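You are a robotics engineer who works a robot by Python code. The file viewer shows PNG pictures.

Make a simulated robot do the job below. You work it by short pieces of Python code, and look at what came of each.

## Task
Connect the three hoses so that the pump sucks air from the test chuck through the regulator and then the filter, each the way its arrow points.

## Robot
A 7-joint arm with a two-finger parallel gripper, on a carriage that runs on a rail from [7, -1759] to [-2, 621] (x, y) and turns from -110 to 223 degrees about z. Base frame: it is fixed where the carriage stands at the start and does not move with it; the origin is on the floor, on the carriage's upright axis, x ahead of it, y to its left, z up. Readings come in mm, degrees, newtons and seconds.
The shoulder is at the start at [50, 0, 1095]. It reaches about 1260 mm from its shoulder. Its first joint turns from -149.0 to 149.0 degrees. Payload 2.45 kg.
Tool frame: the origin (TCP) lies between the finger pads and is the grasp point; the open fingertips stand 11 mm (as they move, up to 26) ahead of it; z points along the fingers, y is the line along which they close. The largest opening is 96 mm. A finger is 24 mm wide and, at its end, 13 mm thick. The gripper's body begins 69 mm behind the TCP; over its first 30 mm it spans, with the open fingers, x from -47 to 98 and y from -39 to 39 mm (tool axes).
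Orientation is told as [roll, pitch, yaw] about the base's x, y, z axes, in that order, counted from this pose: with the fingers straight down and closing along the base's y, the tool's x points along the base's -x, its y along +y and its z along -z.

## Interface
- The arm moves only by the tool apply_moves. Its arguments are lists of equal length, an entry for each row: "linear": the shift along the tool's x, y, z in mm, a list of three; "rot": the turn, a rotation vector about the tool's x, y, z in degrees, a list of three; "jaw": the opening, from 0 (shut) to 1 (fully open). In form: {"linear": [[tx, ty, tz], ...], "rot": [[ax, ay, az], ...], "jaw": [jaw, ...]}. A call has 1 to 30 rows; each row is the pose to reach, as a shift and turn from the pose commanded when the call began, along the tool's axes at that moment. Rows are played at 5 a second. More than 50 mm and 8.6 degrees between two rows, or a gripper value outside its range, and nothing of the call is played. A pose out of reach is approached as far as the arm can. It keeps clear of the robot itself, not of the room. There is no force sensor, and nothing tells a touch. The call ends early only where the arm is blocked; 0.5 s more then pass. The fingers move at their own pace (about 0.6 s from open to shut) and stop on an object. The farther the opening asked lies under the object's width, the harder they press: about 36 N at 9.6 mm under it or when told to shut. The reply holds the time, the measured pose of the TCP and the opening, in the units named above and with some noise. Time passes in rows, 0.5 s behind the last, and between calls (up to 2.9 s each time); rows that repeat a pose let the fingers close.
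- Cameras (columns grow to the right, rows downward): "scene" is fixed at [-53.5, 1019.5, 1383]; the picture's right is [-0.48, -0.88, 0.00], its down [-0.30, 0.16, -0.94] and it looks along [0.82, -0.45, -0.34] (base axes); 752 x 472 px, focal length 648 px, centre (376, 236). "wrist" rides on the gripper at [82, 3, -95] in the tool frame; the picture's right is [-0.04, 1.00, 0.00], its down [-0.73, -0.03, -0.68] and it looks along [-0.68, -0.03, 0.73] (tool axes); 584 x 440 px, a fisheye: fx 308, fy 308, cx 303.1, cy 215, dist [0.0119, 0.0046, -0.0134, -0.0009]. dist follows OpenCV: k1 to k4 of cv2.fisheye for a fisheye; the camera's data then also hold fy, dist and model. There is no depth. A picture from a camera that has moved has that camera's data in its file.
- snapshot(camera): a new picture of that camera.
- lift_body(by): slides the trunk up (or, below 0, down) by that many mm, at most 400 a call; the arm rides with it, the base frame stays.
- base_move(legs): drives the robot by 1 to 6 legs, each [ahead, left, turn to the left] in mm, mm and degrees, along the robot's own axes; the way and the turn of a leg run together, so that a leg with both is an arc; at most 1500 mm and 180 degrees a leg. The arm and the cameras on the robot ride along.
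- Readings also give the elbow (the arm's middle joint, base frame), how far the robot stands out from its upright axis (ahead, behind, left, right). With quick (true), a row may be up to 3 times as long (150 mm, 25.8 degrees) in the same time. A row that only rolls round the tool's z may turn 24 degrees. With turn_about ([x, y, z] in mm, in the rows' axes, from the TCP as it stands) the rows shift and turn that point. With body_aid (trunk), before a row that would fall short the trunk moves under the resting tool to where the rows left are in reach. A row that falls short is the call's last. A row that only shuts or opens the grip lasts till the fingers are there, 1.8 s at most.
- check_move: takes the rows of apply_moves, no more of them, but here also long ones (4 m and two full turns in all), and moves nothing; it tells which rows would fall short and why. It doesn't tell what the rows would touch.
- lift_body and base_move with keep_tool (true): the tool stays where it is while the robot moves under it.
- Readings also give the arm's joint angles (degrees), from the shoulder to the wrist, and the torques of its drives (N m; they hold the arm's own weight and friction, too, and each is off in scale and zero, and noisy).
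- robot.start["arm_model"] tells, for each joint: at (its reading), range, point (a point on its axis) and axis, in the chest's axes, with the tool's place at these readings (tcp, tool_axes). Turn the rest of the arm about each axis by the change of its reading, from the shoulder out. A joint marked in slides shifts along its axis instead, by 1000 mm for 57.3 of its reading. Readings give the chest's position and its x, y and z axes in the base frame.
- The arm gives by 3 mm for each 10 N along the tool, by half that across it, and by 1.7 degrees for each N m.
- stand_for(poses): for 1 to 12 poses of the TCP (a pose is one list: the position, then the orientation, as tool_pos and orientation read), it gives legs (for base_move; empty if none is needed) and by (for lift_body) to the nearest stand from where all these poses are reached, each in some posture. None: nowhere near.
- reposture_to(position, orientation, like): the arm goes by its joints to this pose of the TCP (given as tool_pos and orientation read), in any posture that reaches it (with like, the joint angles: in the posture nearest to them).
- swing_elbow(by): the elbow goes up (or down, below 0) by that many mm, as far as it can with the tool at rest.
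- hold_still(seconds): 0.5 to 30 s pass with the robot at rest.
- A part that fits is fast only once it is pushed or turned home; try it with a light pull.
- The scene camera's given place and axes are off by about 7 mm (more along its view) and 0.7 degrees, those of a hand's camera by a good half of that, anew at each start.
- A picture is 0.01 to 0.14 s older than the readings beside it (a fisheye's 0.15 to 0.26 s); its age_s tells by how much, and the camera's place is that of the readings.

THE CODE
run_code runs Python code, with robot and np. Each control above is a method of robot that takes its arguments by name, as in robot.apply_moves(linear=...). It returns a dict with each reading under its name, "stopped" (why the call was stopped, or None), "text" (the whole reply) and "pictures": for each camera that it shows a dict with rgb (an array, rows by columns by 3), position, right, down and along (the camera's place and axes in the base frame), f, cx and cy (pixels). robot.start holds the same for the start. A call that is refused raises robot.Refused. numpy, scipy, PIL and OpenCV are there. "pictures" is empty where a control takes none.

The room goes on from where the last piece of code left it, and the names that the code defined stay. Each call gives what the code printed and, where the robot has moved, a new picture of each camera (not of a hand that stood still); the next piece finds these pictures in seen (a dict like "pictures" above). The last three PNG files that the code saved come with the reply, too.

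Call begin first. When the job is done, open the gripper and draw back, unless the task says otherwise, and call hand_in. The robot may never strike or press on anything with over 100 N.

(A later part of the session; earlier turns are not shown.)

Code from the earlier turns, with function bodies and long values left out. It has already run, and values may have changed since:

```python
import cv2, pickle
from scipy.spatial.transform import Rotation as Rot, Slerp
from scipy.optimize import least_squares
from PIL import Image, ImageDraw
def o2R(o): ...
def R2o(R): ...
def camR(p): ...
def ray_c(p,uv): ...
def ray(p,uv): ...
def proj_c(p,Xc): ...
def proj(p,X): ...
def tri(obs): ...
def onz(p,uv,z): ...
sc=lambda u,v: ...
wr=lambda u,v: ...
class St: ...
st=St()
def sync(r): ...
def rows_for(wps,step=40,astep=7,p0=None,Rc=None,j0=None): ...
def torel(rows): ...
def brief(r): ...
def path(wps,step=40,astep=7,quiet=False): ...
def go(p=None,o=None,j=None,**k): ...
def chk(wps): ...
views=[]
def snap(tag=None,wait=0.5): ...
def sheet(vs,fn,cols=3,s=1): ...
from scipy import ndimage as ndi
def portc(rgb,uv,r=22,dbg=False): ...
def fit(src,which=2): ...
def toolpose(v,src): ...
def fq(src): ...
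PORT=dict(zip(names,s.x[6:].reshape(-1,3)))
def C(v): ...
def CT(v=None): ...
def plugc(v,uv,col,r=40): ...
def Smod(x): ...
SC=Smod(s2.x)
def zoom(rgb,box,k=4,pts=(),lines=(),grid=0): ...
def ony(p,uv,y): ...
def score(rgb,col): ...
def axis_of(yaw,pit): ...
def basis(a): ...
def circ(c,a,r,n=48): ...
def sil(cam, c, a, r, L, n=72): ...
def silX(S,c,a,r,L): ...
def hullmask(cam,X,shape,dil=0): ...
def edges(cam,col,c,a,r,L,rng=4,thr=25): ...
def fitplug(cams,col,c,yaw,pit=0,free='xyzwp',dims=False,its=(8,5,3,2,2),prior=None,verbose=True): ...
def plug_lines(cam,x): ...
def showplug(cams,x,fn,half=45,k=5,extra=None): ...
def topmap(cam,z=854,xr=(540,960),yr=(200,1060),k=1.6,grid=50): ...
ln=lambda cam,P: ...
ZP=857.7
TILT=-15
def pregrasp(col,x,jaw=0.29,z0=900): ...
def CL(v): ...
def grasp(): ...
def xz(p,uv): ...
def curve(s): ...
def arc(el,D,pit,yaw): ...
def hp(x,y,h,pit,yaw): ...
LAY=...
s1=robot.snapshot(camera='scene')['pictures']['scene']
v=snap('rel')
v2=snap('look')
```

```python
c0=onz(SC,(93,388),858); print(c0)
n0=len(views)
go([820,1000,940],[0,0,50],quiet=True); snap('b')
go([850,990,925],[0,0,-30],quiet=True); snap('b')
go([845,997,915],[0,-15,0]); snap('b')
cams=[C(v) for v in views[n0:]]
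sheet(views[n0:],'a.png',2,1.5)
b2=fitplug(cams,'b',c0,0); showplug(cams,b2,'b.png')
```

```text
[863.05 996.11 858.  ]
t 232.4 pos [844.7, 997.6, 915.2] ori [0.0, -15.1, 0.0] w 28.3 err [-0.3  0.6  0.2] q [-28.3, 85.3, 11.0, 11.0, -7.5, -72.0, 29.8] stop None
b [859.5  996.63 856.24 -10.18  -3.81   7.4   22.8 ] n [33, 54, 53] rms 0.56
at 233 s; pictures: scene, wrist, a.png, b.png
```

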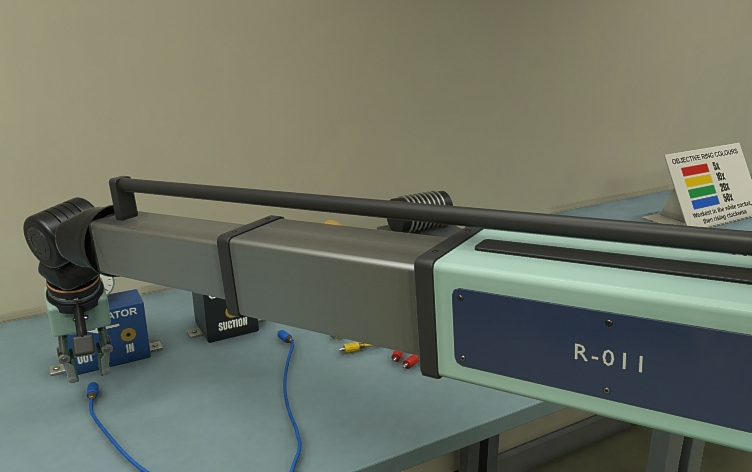

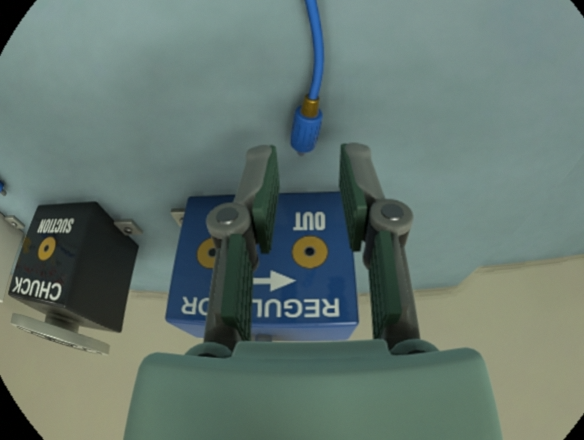

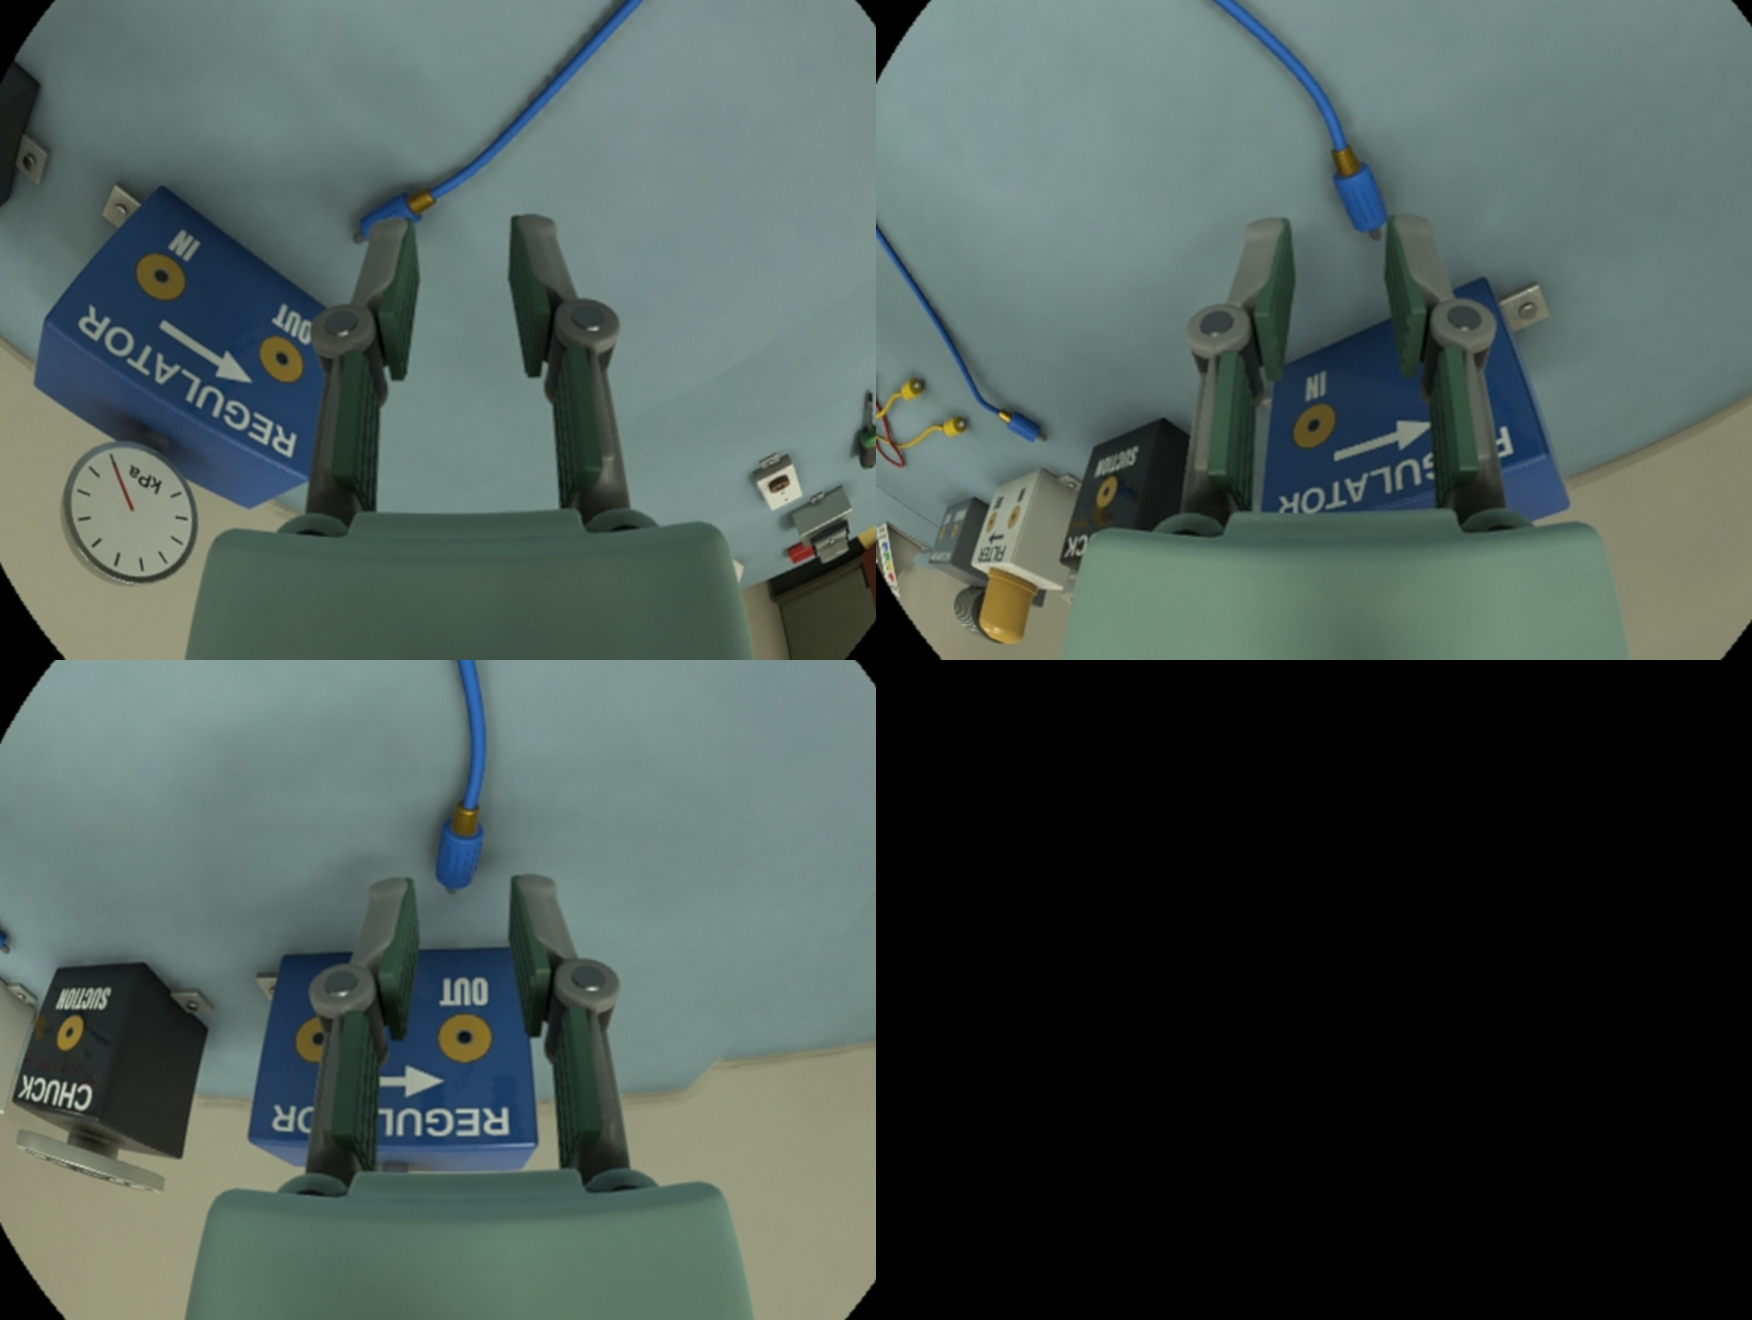

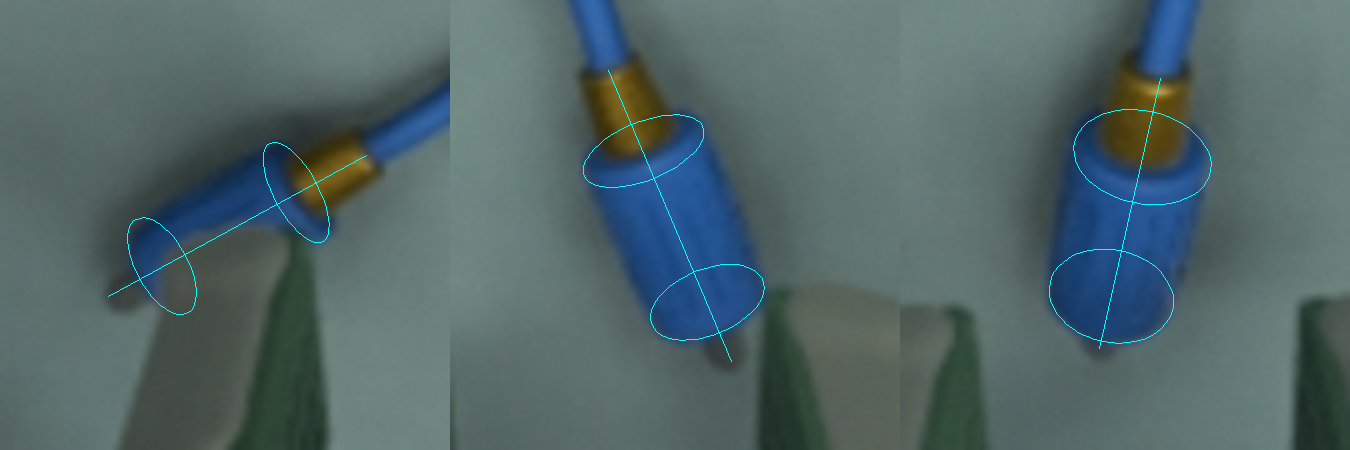

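```python
def ring_edges(cam,c,n_,r,rng=3,thr=40,N=72):
    X=circ(c,n_,r,N); uv=proj(cam,X); t=np.roll(uv,-1,0)-np.roll(uv,1,0); t/=np.linalg.norm(t,axis=1)[:,None]; n=np.stack([t[:,1],-t[:,0]],1); n*=np.sign(((uv-proj(cam,c))*n).sum(1))[:,None]
    sc_=score(cam['rgb'],'brass'); ts=np.arange(-rng-2,rng+2.01,0.25); keep=[];tg=[]
    for i in range(N):
        if cam.get('mask') is not None and cam['mask'][int(np.clip(uv[i,1],0,439)),int(np.clip(uv[i,0],0,583))]: continue
        q=uv[i]+ts[:,None]*n[i]; pr=ndi.map_coordinates(sc_,[q[:,1],q[:,0]],order=1,mode='nearest')
        g=-ndi.gaussian_filter1d(pr,2.5,order=1); k=8+np.argmax(g[8:-8])
        if pr[k-8]-pr[k+8]<thr or pr[k-8]<45: continue
        ww=np.clip(g[k-7:k+8],0,None)**2; keep.append(i); tg.append(uv[i]+n[i]*(ww@ts[k-7:k+8])/ww.sum())
    return np.array(keep,int),np.array(tg).reshape(-1,2),n[keep]
NRM=axis_of(0.26,0)
def fitring(cam,c,r,free='xyz',n_=None,its=(5,3,2),verbose=False):
    n_=NRM if n_ is None else n_
    x=np.r_[c,r].astype(float); idx=[i for i,ch in enumerate('xyzr') if ch in free]
    for rng in its:
        k,tg,n=ring_edges(cam,x[:3],n_,x[3],rng)
        def res(z):
            y=x.copy(); y[idx]=z; return ((proj(cam,circ(y[:3],n_,y[3],72)[k])-tg)*n).sum(1)
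        s=least_squares(res,x[idx],loss='soft_l1',f_scale=0.3); x[idx]=s.x
    if verbose: print(x,len(k),'rms %.2f'%np.sqrt(np.mean(s.fun**2)))
    st.nring=len(k)
    return x
for i,k in [(1,'fIN'),(1,'fOUT'),(3,'pIN'),(3,'pEX'),(8,'ch'),(10,'rIN'),(10,'rOUT'),(12,'rOUT'),(11,'ch')]:
    print(i,k,end=' '); fitring(C(views[i]),PORT[k],11.5,'yzr',verbose=True)
fitring(C(views[-1]),PORT['rOUT'],11.5,'yzr',verbose=True)
fitring(C(views[-3]),PORT['rOUT'],11.5,'yzr',verbose=True)
cam,y=pregrasp('b',b2); showplug([cam],y,'a.png',70,6)
```

```text
1 fIN [927.96 598.39 899.78  11.37] 72 rms 0.07
1 fOUT [927.96 532.36 899.89  11.38] 72 rms 0.09
3 pIN [929.49 297.33 899.69  11.64] 72 rms 0.04
3 pEX [928.7  373.28 899.88  11.66] 72 rms 0.08
8 ch [927.17 764.97 899.86  11.63] 72 rms 0.05
10 rIN [926.68 932.22 899.86  11.78] 72 rms 0.04
10 rOUT [926.23 998.22 899.91  11.77] 72 rms 0.05
12 rOUT [926.23 998.22 900.12  11.8 ] 72 rms 0.02
11 ch [927.17 765.12 900.22  11.63] 72 rms 0.03
[926.23 996.89 899.21  11.81] 72 rms 0.05
[926.23 997.22 900.34  11.76] 72 rms 0.03
b [859.16 996.49 857.7   -9.85   0.     7.4   22.8 ] n [54] rms 0.26
 corr [-0.69 -0.58] yaw 0.4512863320266831
b [858.66 997.01 857.7  -10.05   0.     7.4   22.8 ] n [54] rms 0.31
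 corr [-0.68  0.21] yaw 0.2481069150710855
b [857.08 997.04 857.7   -9.87   0.     7.4   22.8 ] n [53] rms 0.30
plug in tool [-1.49  0.12 23.47]
t 237.2 pos [849.7, 997.6, 879.8] ori [0.2, -15.2, -10.3] w 28.3 err [ 0.4 -0.2  0.1] q [-28.8, 83.0, 11.4, 11.4, -10.0, -71.3, 41.3] stop None
[-0.34, 26.42, -5.1, -5.98, -0.21, 0.44, -0.13]
at 237 s; pictures: scene, wrist, a.png
```

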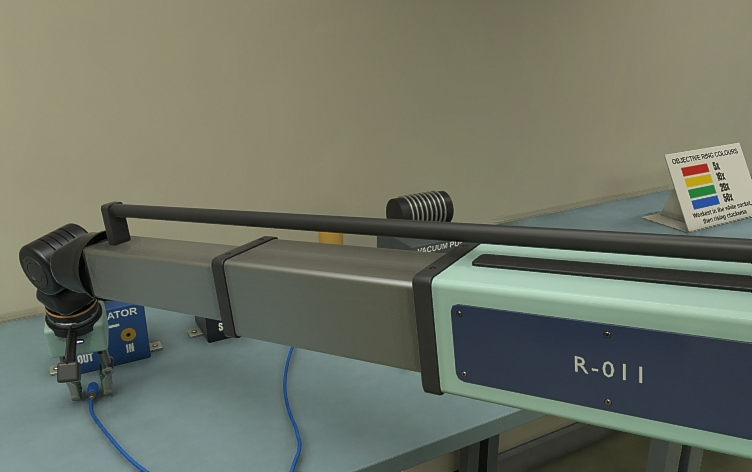

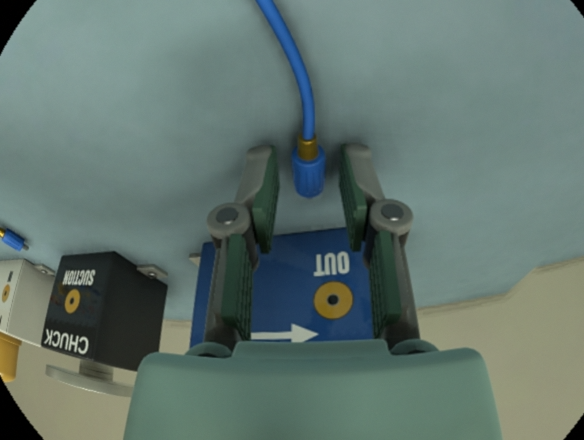

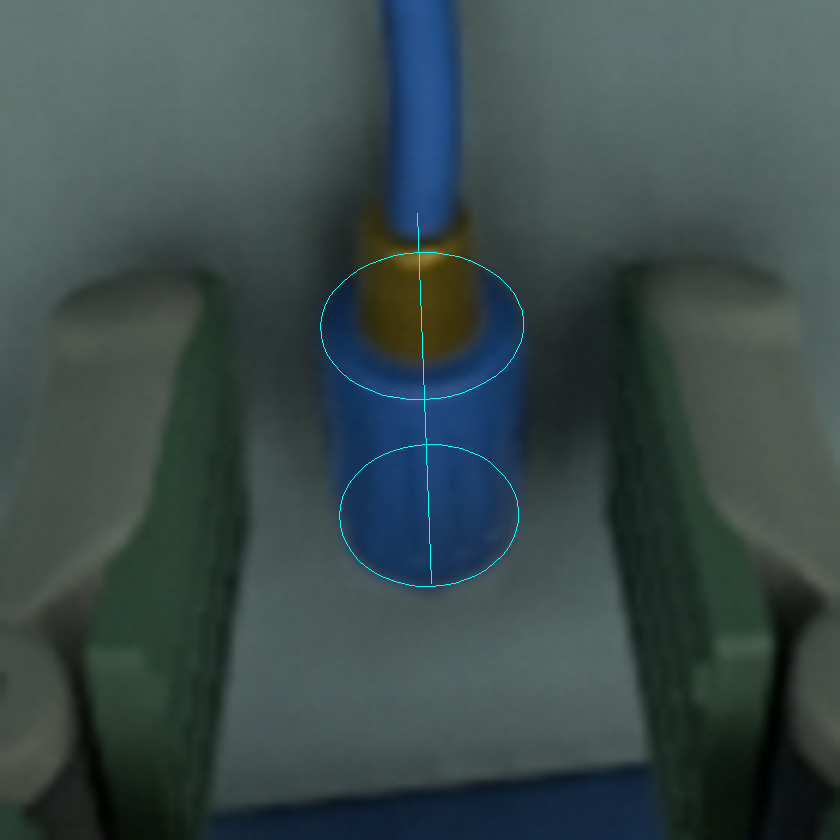

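```python
RR={'fIN':11.37,'fOUT':11.38,'pIN':11.64,'ch':11.63,'rIN':11.78,'rOUT':11.78}
for v in views[-3:]:
    try: print(fitring(C(v),PORT['rOUT'],RR['rOUT'],'xyz',verbose=True)[:3]-PORT['rOUT'])
    except Exception as e: print(e)
go(st.p-axis_of(-10,0)*1.8-[0,0,0.3])
def level(cam,y):
    return o2R([0,TILT,0])@cam['R'].T@(y[:3]-cam['P'])
cam=C(snap('pre')); y=fitplug([cam],'b',np.r_[y[:2],ZP],y[3],0,free='xyw',its=(4,2,2)); c_pre=level(cam,y); print(c_pre)
print(fitring(cam,PORT['rOUT'],RR['rOUT'],'xyz',verbose=True)[:3]-PORT['rOUT'])
def inhand(v,col,c_pre):
    h=fitplug([CL(v)],col,c_pre,0,0,free='xyw',its=(5,3,2)); h2=fitplug([CL(v)],col,h[:3],0,0,free='xywp',its=(3,2,2)); return h,h2
va,vb=grasp(); inhand(va,'b',c_pre); h,h2=inhand(vb,'b',c_pre)
showplug([CL(va),CL(vb)],h,'a.png',60,6)
```

```text
[926.36 997.04 900.46  11.78] 72 rms 0.04
[ 0.12 -1.16  0.53]
[926.45 997.56 899.96  11.78] 72 rms 0.03
[ 0.22 -0.64  0.03]
[925.55 997.49 899.43  11.78] 72 rms 0.03
[-0.68 -0.71 -0.5 ]
t 237.8 pos [848.3, 998.3, 881.8] ori [0.2, -15.2, -10.3] w 28.3 err [0.8 0.2 2.4] q [-28.8, 83.0, 11.3, 11.3, -10.0, -71.3, 41.4] stop None
b [858.23 997.16 857.7  -10.07   0.     7.4   22.8 ] n [53] rms 0.30
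[ 10.67   0.44 -22.84]
[925.85 997.76 900.05  11.78] 72 rms 0.03
[-0.38 -0.44  0.12]
t 240.1 pos [848.4, 998.3, 881.7] ori [0.2, -15.2, -10.3] w 14.7 err [0.9 0.2 2.3] q [-28.8, 83.0, 11.3, 11.3, -10.0, -71.3, 41.4] stop None
t 241.9 pos [848.3, 998.0, 905.6] ori [0.2, -15.2, -10.3] w 14.7 err [ 0.8 -0.1  1.2] q [-28.9, 84.6, 11.3, 11.3, -9.9, -72.9, 41.1] stop None
b [ 12.22   0.14 -22.84   0.09   0.     7.4   22.8 ] n [53] rms 0.32
b [ 12.     0.13 -22.84   0.13   1.5    7.4   22.8 ] n [53] rms 0.31
b [ 12.06   0.15 -22.84   0.09   0.     7.4   22.8 ] n [39] rms 0.48
b [ 11.98   0.15 -22.84   0.14   0.91   7.4   22.8 ] n [39] rms 0.47
at 242 s; pictures: scene, wrist, a.png
```

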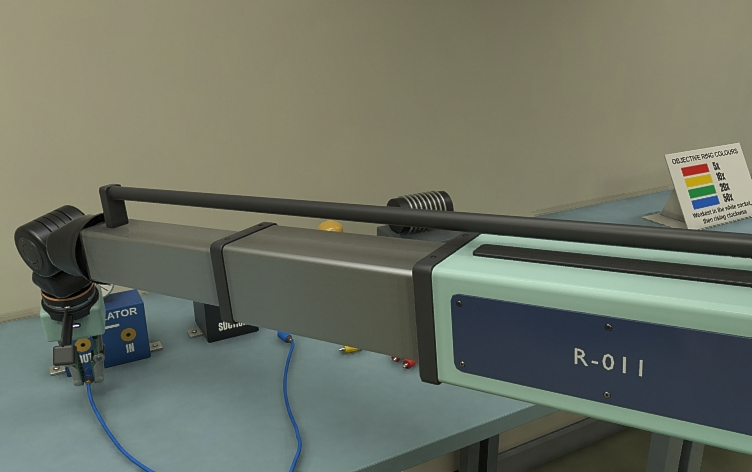

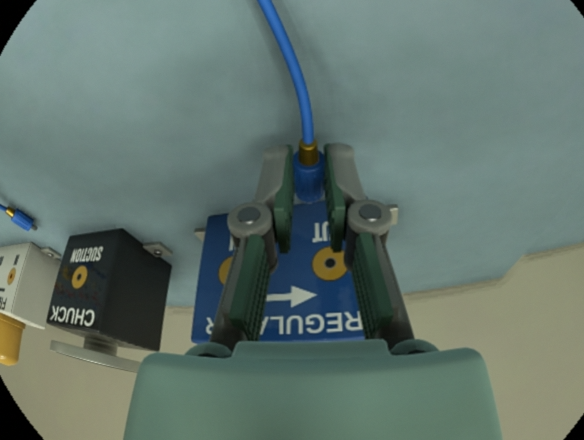

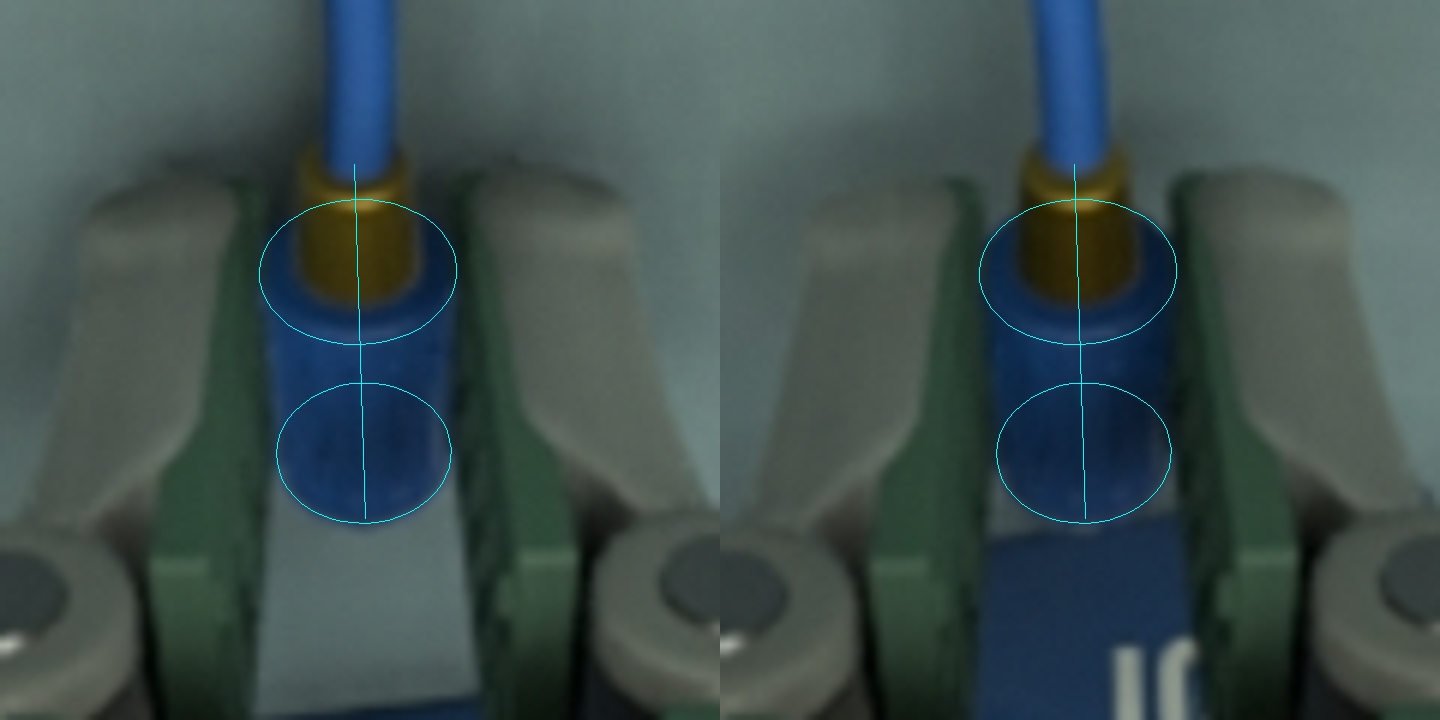

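```python
st.H=np.array([11.3,0.15,-22.2]); st.hp=0.0
TIP=21.8
def tipw(cam):
    Rl=o2R([0,TILT,0]); return cam['P']+cam['R']@Rl.T@(st.H+axis_of(0,st.hp)*TIP)
def heldmask():
    m=np.ones((440,584),np.uint8)
    cv2.fillPoly(m,[np.array([(296,140),(322,140),(327,200),(330,255),(343,260),(355,338),(265,338),(278,260),(292,255),(295,200)])],0)
    m=m>0; a=axis_of(0,st.hp); c=CL(views[0])
    return m|hullmask(c,np.r_[circ(st.H+a*11.5,a,7.5),circ(st.H-a*11.5,a,7.5),circ(st.H+a*21,a,2.6)],(440,584),3)
def meas(port,free='yz',show=None):
    cam=C(snap('ins')); cam['mask']=heldmask()
    x=fitring(cam,PORT[port],RR[port],free); d=x[:3]-tipw(cam)
    print('port-tip',d,'n',st.nring,'ring-nom',x[:3]-PORT[port],'cmd',st.p,'read',cam['tp'],'ori',cam['to'],'tq',st.last['joint torques'][:6])
    st.cam=cam; st.ring=x
    return d
def showins(fn,cam=None,x=None):
    cam=st.cam if cam is None else cam; x=st.ring if x is None else x; c=CL(cam); cl=lambda X:np.r_[X,X[:1]]
    a=zoom(cam['rgb'],(250,125,370,275),6); b=zoom(cam['rgb'],(250,125,370,275),6,lines=plug_lines(c,np.r_[st.H,0,st.hp,7.4,22.8])+[proj(cam,cl(circ(x[:3],NRM,x[3]))),proj(cam,cl(circ(x[:3],NRM,3)))])
    im=Image.new('RGB',(1440,900)); im.paste(a,(0,0)); im.paste(b,(720,0)); im.save(fn)
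def tcp_for(port,gap): return PORT[port]-NRM*gap-(st.H+axis_of(0,st.hp)*TIP)
go(tcp_for('rOUT',50),[0,TILT,0.3],step=15); d=meas('rOUT','xyz'); d=meas('rOUT')
go(st.p+d-NRM*25,step=8,quiet=True); d=meas('rOUT'); showins('a.png')
go(st.p+d-NRM*10,step=5,quiet=True); d=meas('rOUT'); showins('b.png')
```

```text
t 243.3 pos [843.9, 999.0, 922.5] ori [0.0, -15.0, 0.2] w 14.7 err [0.8 1.2 0.4] q [-28.4, 85.7, 10.9, 10.9, -7.5, -72.5, 29.7] stop None
port-tip [50.38 -0.81 -1.1 ] n 65 ring-nom [ 0.42 -0.7  -0.21] cmd [843.13 997.83 922.13] read [843.9 998.8 922.8] ori [  0.  -15.    0.2] tq [0.43, 27.12, -2.09, -3.31, -0.14, 0.54]
port-tip [49.93 -0.82 -0.82] n 65 ring-nom [ 0.   -0.69  0.03] cmd [843.13 997.83 922.13] read [843.9 998.8 922.7] ori [  0.  -15.    0.2] tq [1.16, 26.38, -2.62, -3.38, -0.06, 0.55]
port-tip [25.1  -0.36  0.42] n 58 ring-nom [ 0.   -0.38  0.03] cmd [868.06 996.89 921.31] read [868.2 997.6 922.1] ori [  0.  -15.    0.2] tq [0.48, 28.01, -2.27, -3.39, -0.2, 0.47]
port-tip [ 9.7  -0.33 -0.35] n 26 ring-nom [ 0.   -0.82 -0.66] cmd [883.17 996.48 921.73] read [883.5 997.2 921.6] ori [  0.  -15.    0.2] tq [0.27, 28.25, -2.54, -3.71, -0.16, 0.51]
at 248 s; pictures: scene, wrist, a.png, b.png
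```

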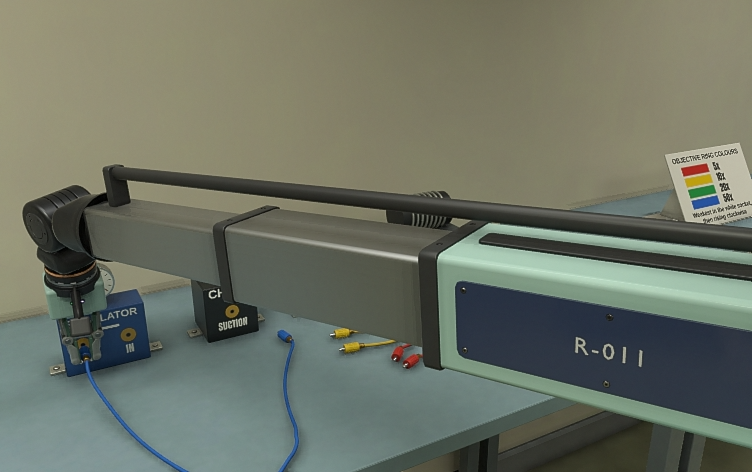

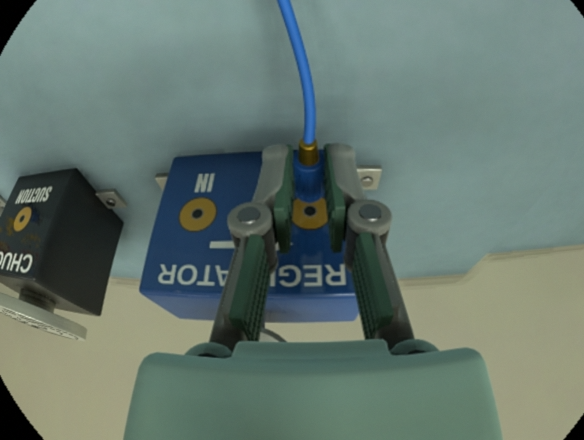

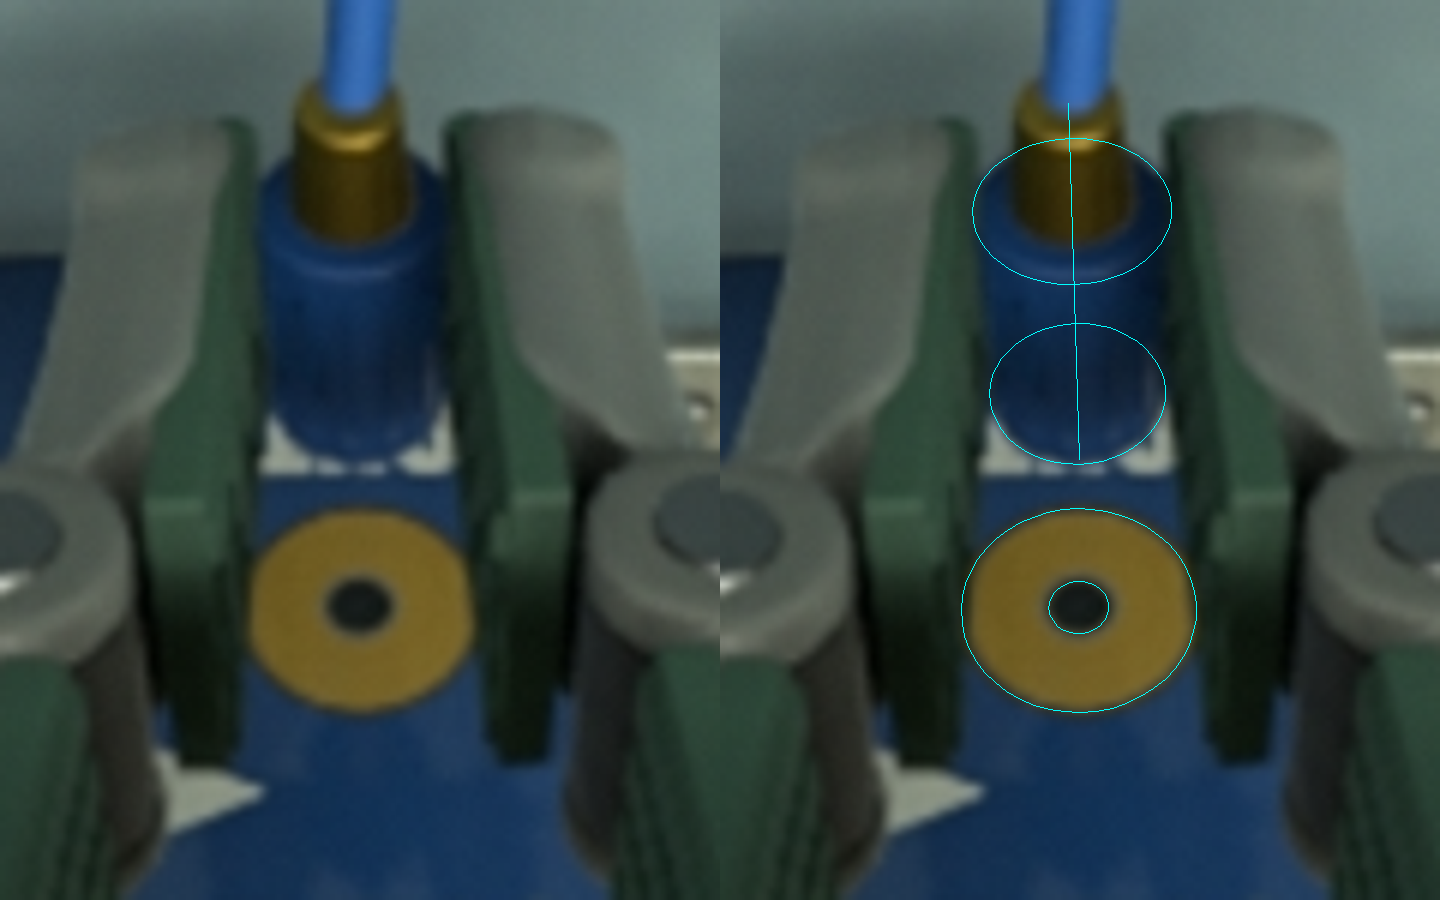

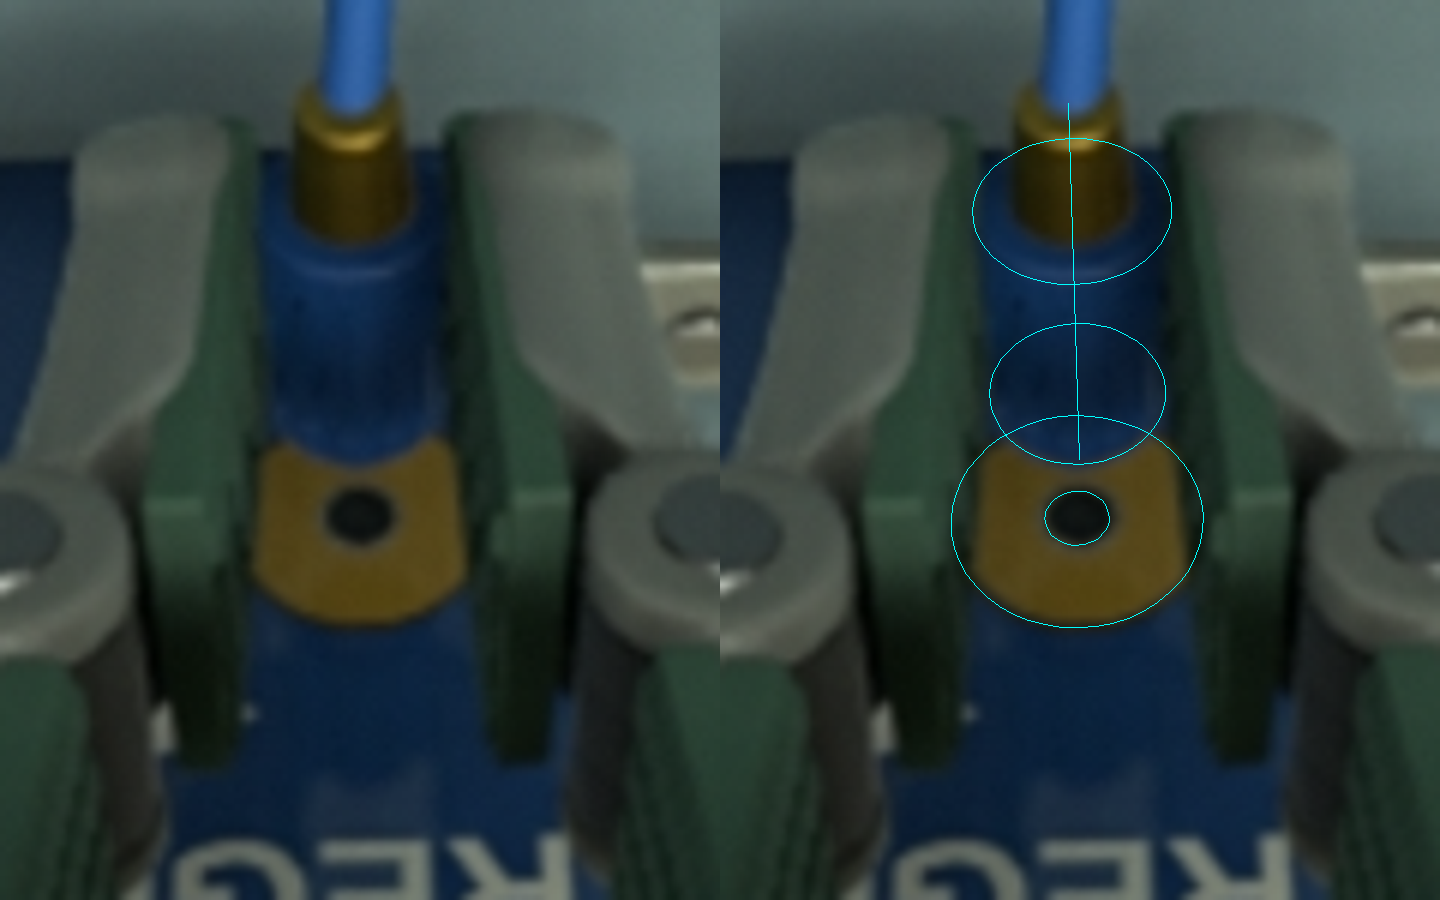

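```python
AM=robot.start['arm_model']
def jac(q,pt):
    # joint axes/points (chest frame -> base) for reading q; returns 7x3 (N m per N) for force at pt
    Rr=np.eye(3); t=np.zeros(3); J=[]
    for i in range(7):
        ax=Rr@np.array(AM['axis'][i]); p=Rr@np.array(AM['point'][i])+t; dq=q[i]-AM['at'][i]
        if AM['slides'][i]: J.append(ax); t=t+ax*dq*1000/57.3
        else:
            J.append(np.cross(ax,(pt-st.last['chest position']-p))/1000); Q=Rot.from_rotvec(ax*np.radians(dq)).as_matrix(); Rr=Q@Rr; t=Q@(t-p)+p
    return np.array(J)
def force(tq0):
    L=st.last; pt=np.array(L['tool_pos'])+st.R@o2R([0,TILT,0]).T@(st.H+[20,0,0]); J=jac(L['joint angles'],pt)
    w=np.array([1/.5,1/.7,1/.8,1/.8,1/.08,1/.08,1/.08]); return np.linalg.lstsq(J*w[:,None],(np.array(L['joint torques'])-tq0)*w,rcond=None)[0]
def tqavg(n=4):
    T=[]
    for i in range(n): st.last=robot.hold_still(seconds=0.5); T.append(st.last['joint torques'])
    return np.mean(T,0)
def pstep(port,dv):
    go(st.p+dv,quiet=True); cam=C(snap('push')); cam['mask']=heldmask()
    try: x=fitring(cam,PORT[port],RR[port],'yz')
    except Exception: x=np.r_[PORT[port],RR[port]]
    F=force(st.tq0); st.cam=cam; st.ring=x
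    print('cmd',st.p,'read-cmd',cam['tp']-st.p,'port-tip',x[:3]-tipw(cam),'F',F,'w',cam['w'],'pit',cam['to'][1]); return F
go(st.p+d-NRM*4,quiet=True); st.tq0=tqavg(); d=meas('rOUT')
F=pstep('rOUT',d-NRM*2)
for i in range(7):
    F=pstep('rOUT',NRM*1.5)
    if F[0]>8: break
showins('a.png')
```

```text
port-tip [ 4.04  0.57 -0.04] n 14 ring-nom [ 0.   -1.18 -0.31] cmd [888.87 996.13 921.39] read [889.3 995.9 922.2] ori [  0.  -15.    0.2] tq [1.26, 28.05, -2.41, -3.35, -0.06, 0.45]
cmd [890.92 996.7  921.35] read-cmd [0.18 0.2  1.15] port-tip [1.94 1.3  0.41] F [-0.38  0.29  0.27] w 14.7 pit -15.0
cmd [892.42 996.7  921.35] read-cmd [0.58 1.3  0.85] port-tip [0.6  0.21 0.1 ] F [-0.32  0.18 -0.39] w 14.7 pit -15.0
cmd [893.92 996.71 921.35] read-cmd [-0.12  0.69  0.85] port-tip [-1.04  0.72 -0.04] F [ 0.27 -0.17 -0.85] w 14.7 pit -15.0
cmd [895.42 996.72 921.35] read-cmd [-1.02  0.08  0.35] port-tip [-1.97  1.11  0.43] F [1.16 0.97 0.47] w 14.7 pit -15.0
cmd [896.92 996.72 921.35] read-cmd [-0.42  0.38  0.65] port-tip [-3.31  0.53  0.26] F [3.34 0.4  0.61] w 14.7 pit -14.9
cmd [898.42 996.73 921.35] read-cmd [-1.12  0.37  0.55] port-tip [-4.25  0.55  0.27] F [3.73 1.07 0.23] w 14.7 pit -14.8
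cmd [899.92 996.74 921.35] read-cmd [-2.22  0.36  0.55] port-tip [-5.    0.56  0.29] F [5.05 0.2  0.19] w 14.7 pit -14.7
cmd [901.42 996.74 921.35] read-cmd [-3.02  0.16  0.65] port-tip [-6.1   0.93  0.37] F [6.49 0.91 1.24] w 14.7 pit -14.7
at 259 s; pictures: scene, wrist, a.png
```

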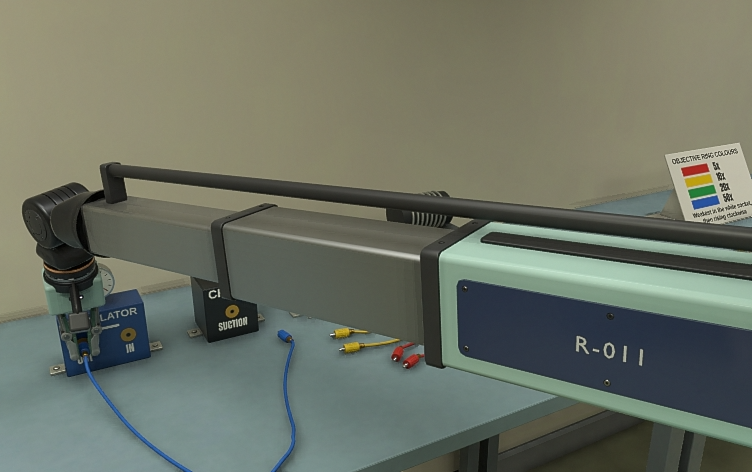

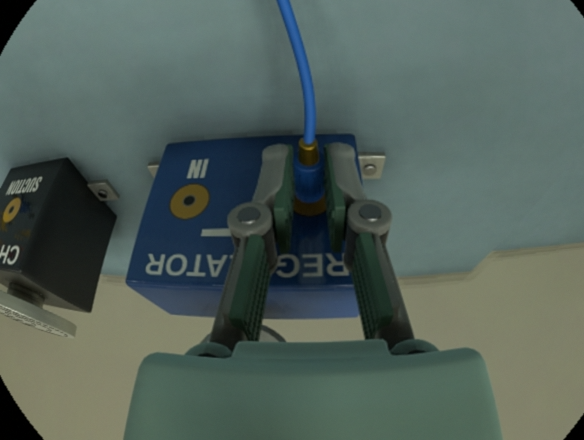

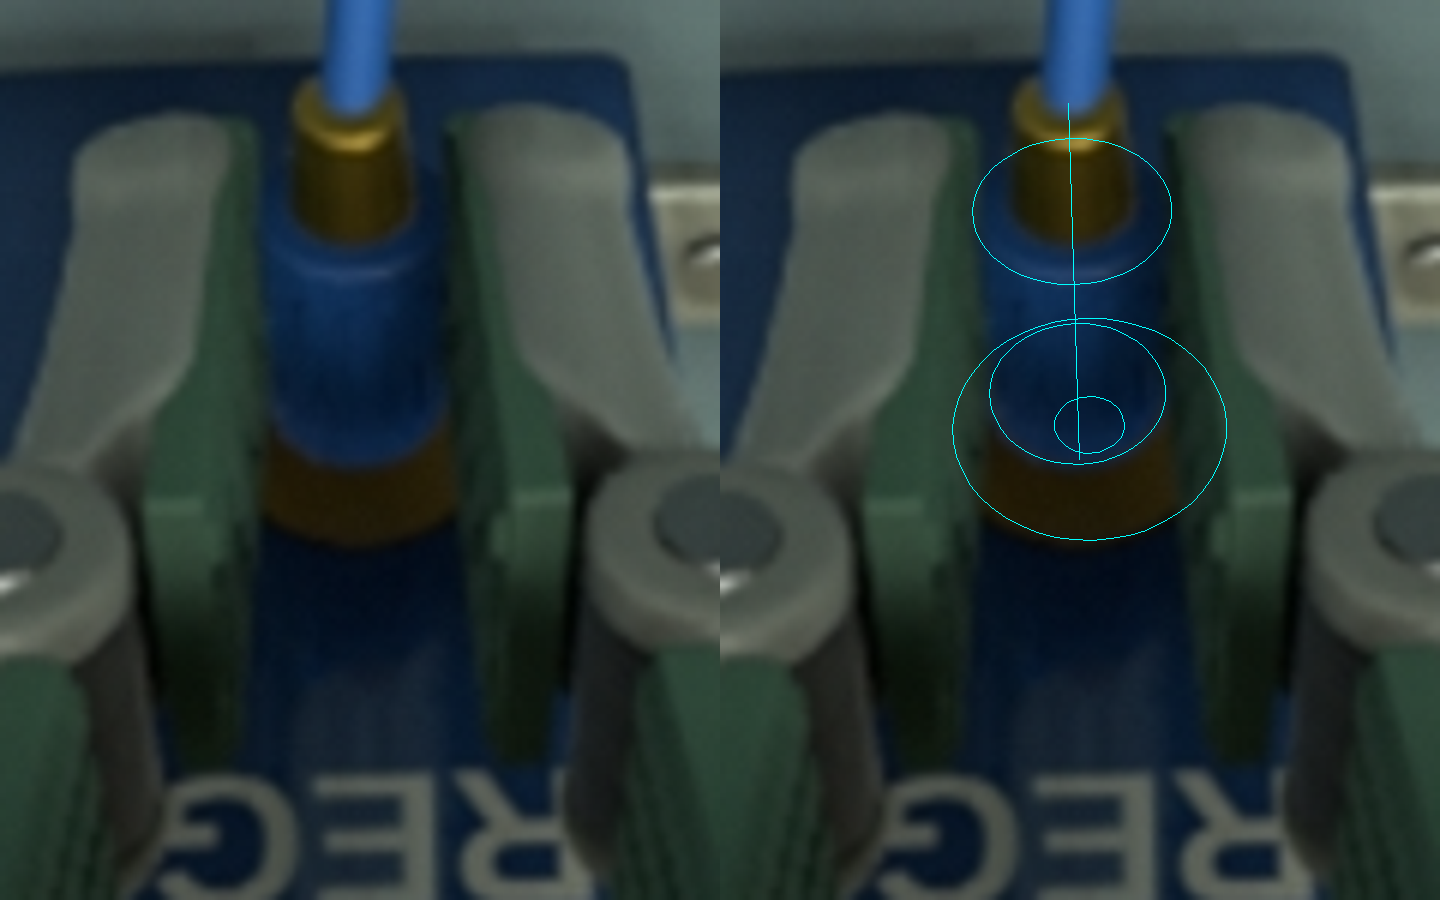

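```python
def refmask():
    m=np.zeros((440,584),np.uint8)
    cv2.fillPoly(m,[np.array([(258,140),(360,140),(368,198),(396,210),(394,240),(412,345),(584,345),(584,440),(0,440),(0,345),(208,345),(226,240),(224,210),(250,198)])],1)
    return m>0
RR['pEX']=11.66
def depth(cam,port,ref):
    cam=dict(cam); cam['mask']=refmask(); x=fitring(cam,PORT[ref],RR[ref],'xyz')
    return PORT[port]+(x[:3]-PORT[ref])-tipw(cam)
for v in [v for v in views if v['tag'] in('ins','push')][-11:]: print(v['cp'],depth(C(v),'rOUT','rIN'),st.nring)
def pstep(port,dv,ref=None):
    go(st.p+dv,quiet=True); cam=C(snap('push')); F=force(st.tq0); st.cam=cam
    dd=depth(cam,port,ref) if ref else PORT[port]-tipw(cam)
    print('cmd',st.p,'read-cmd',cam['tp']-st.p,'port-tip',dd,'F',F,'w',cam['w'],'pit',cam['to'][1]); st.dd=dd; return F
for i in range(8):
    F=pstep('rOUT',NRM*1.5,'rIN')
    if F[0]>16: break
zoom(st.cam['rgb'],(250,125,370,275),6).save('a.png')
```

```text
[868.06 996.89 921.31] [25.29 -0.24  0.38] 72
[883.17 996.48 921.73] [ 9.56  0.04 -0.16] 72
[888.87 996.13 921.39] [ 4.26  0.65 -0.04] 72
[890.92 996.7  921.35] [ 1.57 -0.05  0.22] 72
[892.42 996.7  921.35] [ 0.44 -0.51  0.16] 72
[893.92 996.71 921.35] [-0.65  0.17  0.39] 71
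[895.42 996.72 921.35] [-1.78 -0.09  0.37] 70
[896.92 996.72 921.35] [-2.86 -0.12  0.37] 72
[898.42 996.73 921.35] [-3.74 -0.    0.5 ] 72
[899.92 996.74 921.35] [-3.94 -0.05  0.4 ] 72
[901.42 996.74 921.35] [-4.92 -0.02  0.46] 72
cmd [902.92 996.75 921.35] read-cmd [-3.52  0.35  0.35] port-tip [-5.47 -0.09  0.38] F [8.8  0.9  0.46] w 14.7 pit -14.6
cmd [904.42 996.76 921.35] read-cmd [-5.82 -0.86  0.15] port-tip [-6.3  0.   0.5] F [10.2   1.9  -0.92] w 14.7 pit -14.6
cmd [905.92 996.76 921.35] read-cmd [-5.92  1.94  1.95] port-tip [-6.52 -0.14  0.28] F [12.13  1.23 -0.88] w 14.7 pit -14.5
cmd [907.42 996.77 921.35] read-cmd [-4.72  0.33  0.95] port-tip [-9.79 -0.08  0.45] F [9.03 1.35 1.24] w 14.7 pit -14.5
cmd [908.92 996.78 921.35] read-cmd [-5.52  0.72  0.35] port-tip [-10.55  -0.1    0.48] F [11.56  1.57  1.16] w 14.7 pit -14.5
cmd [910.42 996.78 921.35] read-cmd [-6.92  0.72  0.35] port-tip [-10.57  -0.11   0.47] F [13.09  1.88  0.46] w 14.7 pit -14.4
cmd [911.92 996.79 921.35] read-cmd [-8.42  0.71  0.35] port-tip [-10.64  -0.1    0.46] F [14.78  0.93  0.14] w 14.7 pit -14.3
cmd [913.42 996.8  921.35] read-cmd [-9.82  0.7   0.45] port-tip [-10.57  -0.11   0.4 ] F [19.35  0.78 -1.07] w 14.7 pit -14.2
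at 266 s; pictures: scene, wrist, a.png
```

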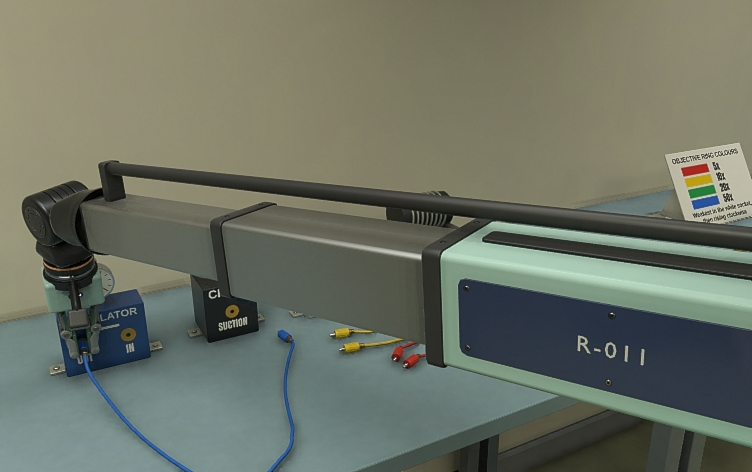

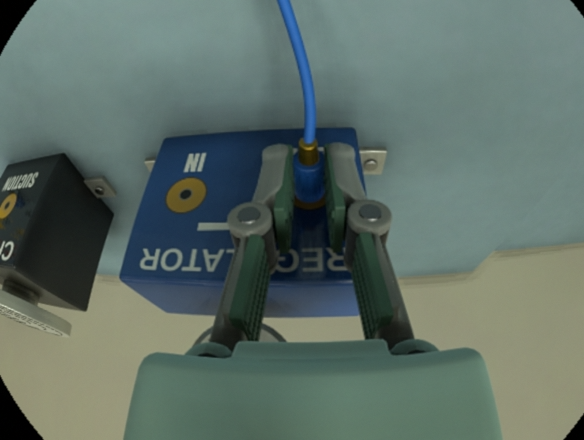

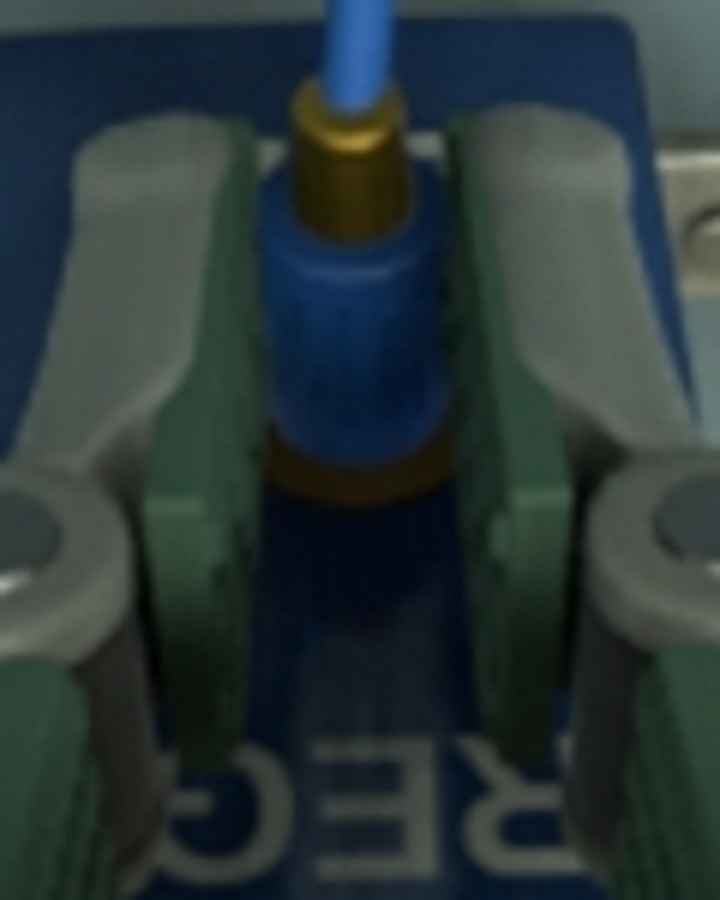

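```python
for dx in (-5,-4,-1.5,-1.5,-1.5): F=pstep('rOUT',NRM*dx,'rIN')
```

```text
cmd [908.42 996.78 921.35] read-cmd [-5.02  0.62  0.25] port-tip [-10.6   -0.11   0.42] F [10.93  0.31 -0.72] w 14.7 pit -14.6
cmd [904.42 996.76 921.35] read-cmd [-1.22  0.64 -0.05] port-tip [-10.66  -0.1    0.43] F [ 0.54  0.37 -1.01] w 14.7 pit -15.2
cmd [902.92 996.75 921.35] read-cmd [ 0.18  0.65 -0.05] port-tip [-10.82   0.     0.43] F [-3.12 -0.4  -0.36] w 14.7 pit -15.3
cmd [901.42 996.74 921.35] read-cmd [ 1.68  0.66 -0.15] port-tip [-10.78  -0.02   0.42] F [-4.82 -0.22 -0.44] w 14.7 pit -15.4
cmd [899.92 996.74 921.35] read-cmd [ 3.08  0.66 -0.25] port-tip [-10.89   0.06   0.5 ] F [-7.34 -0.8  -0.24] w 14.7 pit -15.6
at 270 s; pictures: scene, wrist
```

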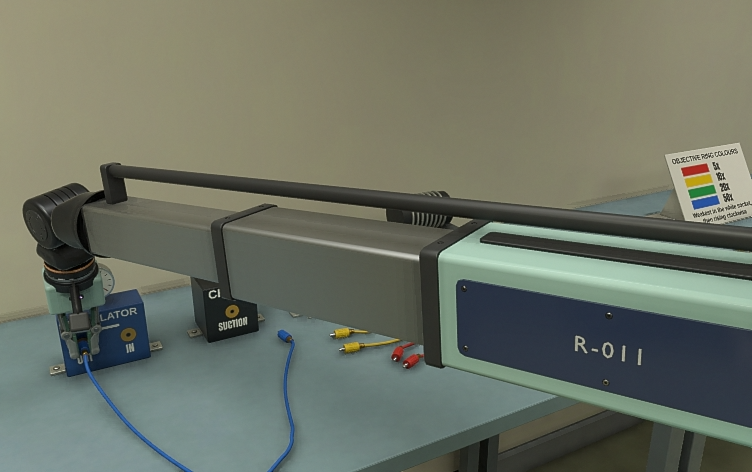

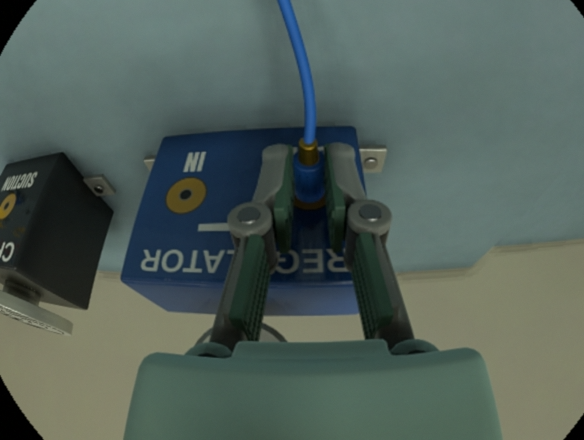

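```python
F=pstep('rOUT',NRM*4.3,'rIN')
def release():
    path([(None,None,0.2),(None,None,0.28),(None,None,0.36),(None,None,0.36),(None,None,0.36)],quiet=True)
    path([(st.p+[-6,0,18],None),(st.p+[-25,0,55],None)],step=10)
release()
go([870,930,965],[0,-5,55],0.8); v=snap('seat'); cam=C(v)
u,w_=proj(cam,PORT['rOUT'])[0].astype(int); zoom(v['rgb'],(u-60,w_-70,u+80,w_+50),7).save('a.png')
x=fitplug([cam],'b',PORT['rOUT']-NRM*12,0,0,free='xy')
```

```text
cmd [904.22 996.76 921.35] read-cmd [-1.12  0.64 -0.05] port-tip [-10.74   0.01   0.48] F [-0.97 -0.11 -0.44] w 14.7 pit -15.2
t 274.9 pos [878.5, 997.2, 976.1] ori [0.0, -15.2, 0.3] w 34.7 err [-0.7  0.4 -0.3] q [-27.2, 89.4, 11.8, 11.8, -7.1, -75.9, 28.0] stop None
t 276.9 pos [870.1, 931.1, 963.9] ori [0.2, -4.8, 55.1] w 76.3 err [ 0.1  1.1 -1.1] q [-21.3, 89.1, 11.8, 11.8, 2.8, -85.2, -33.8] stop None
b [914.46 997.16 899.93   0.     0.     7.4   22.8 ] n [50] rms 0.39
at 277 s; pictures: scene, wrist, a.png
```

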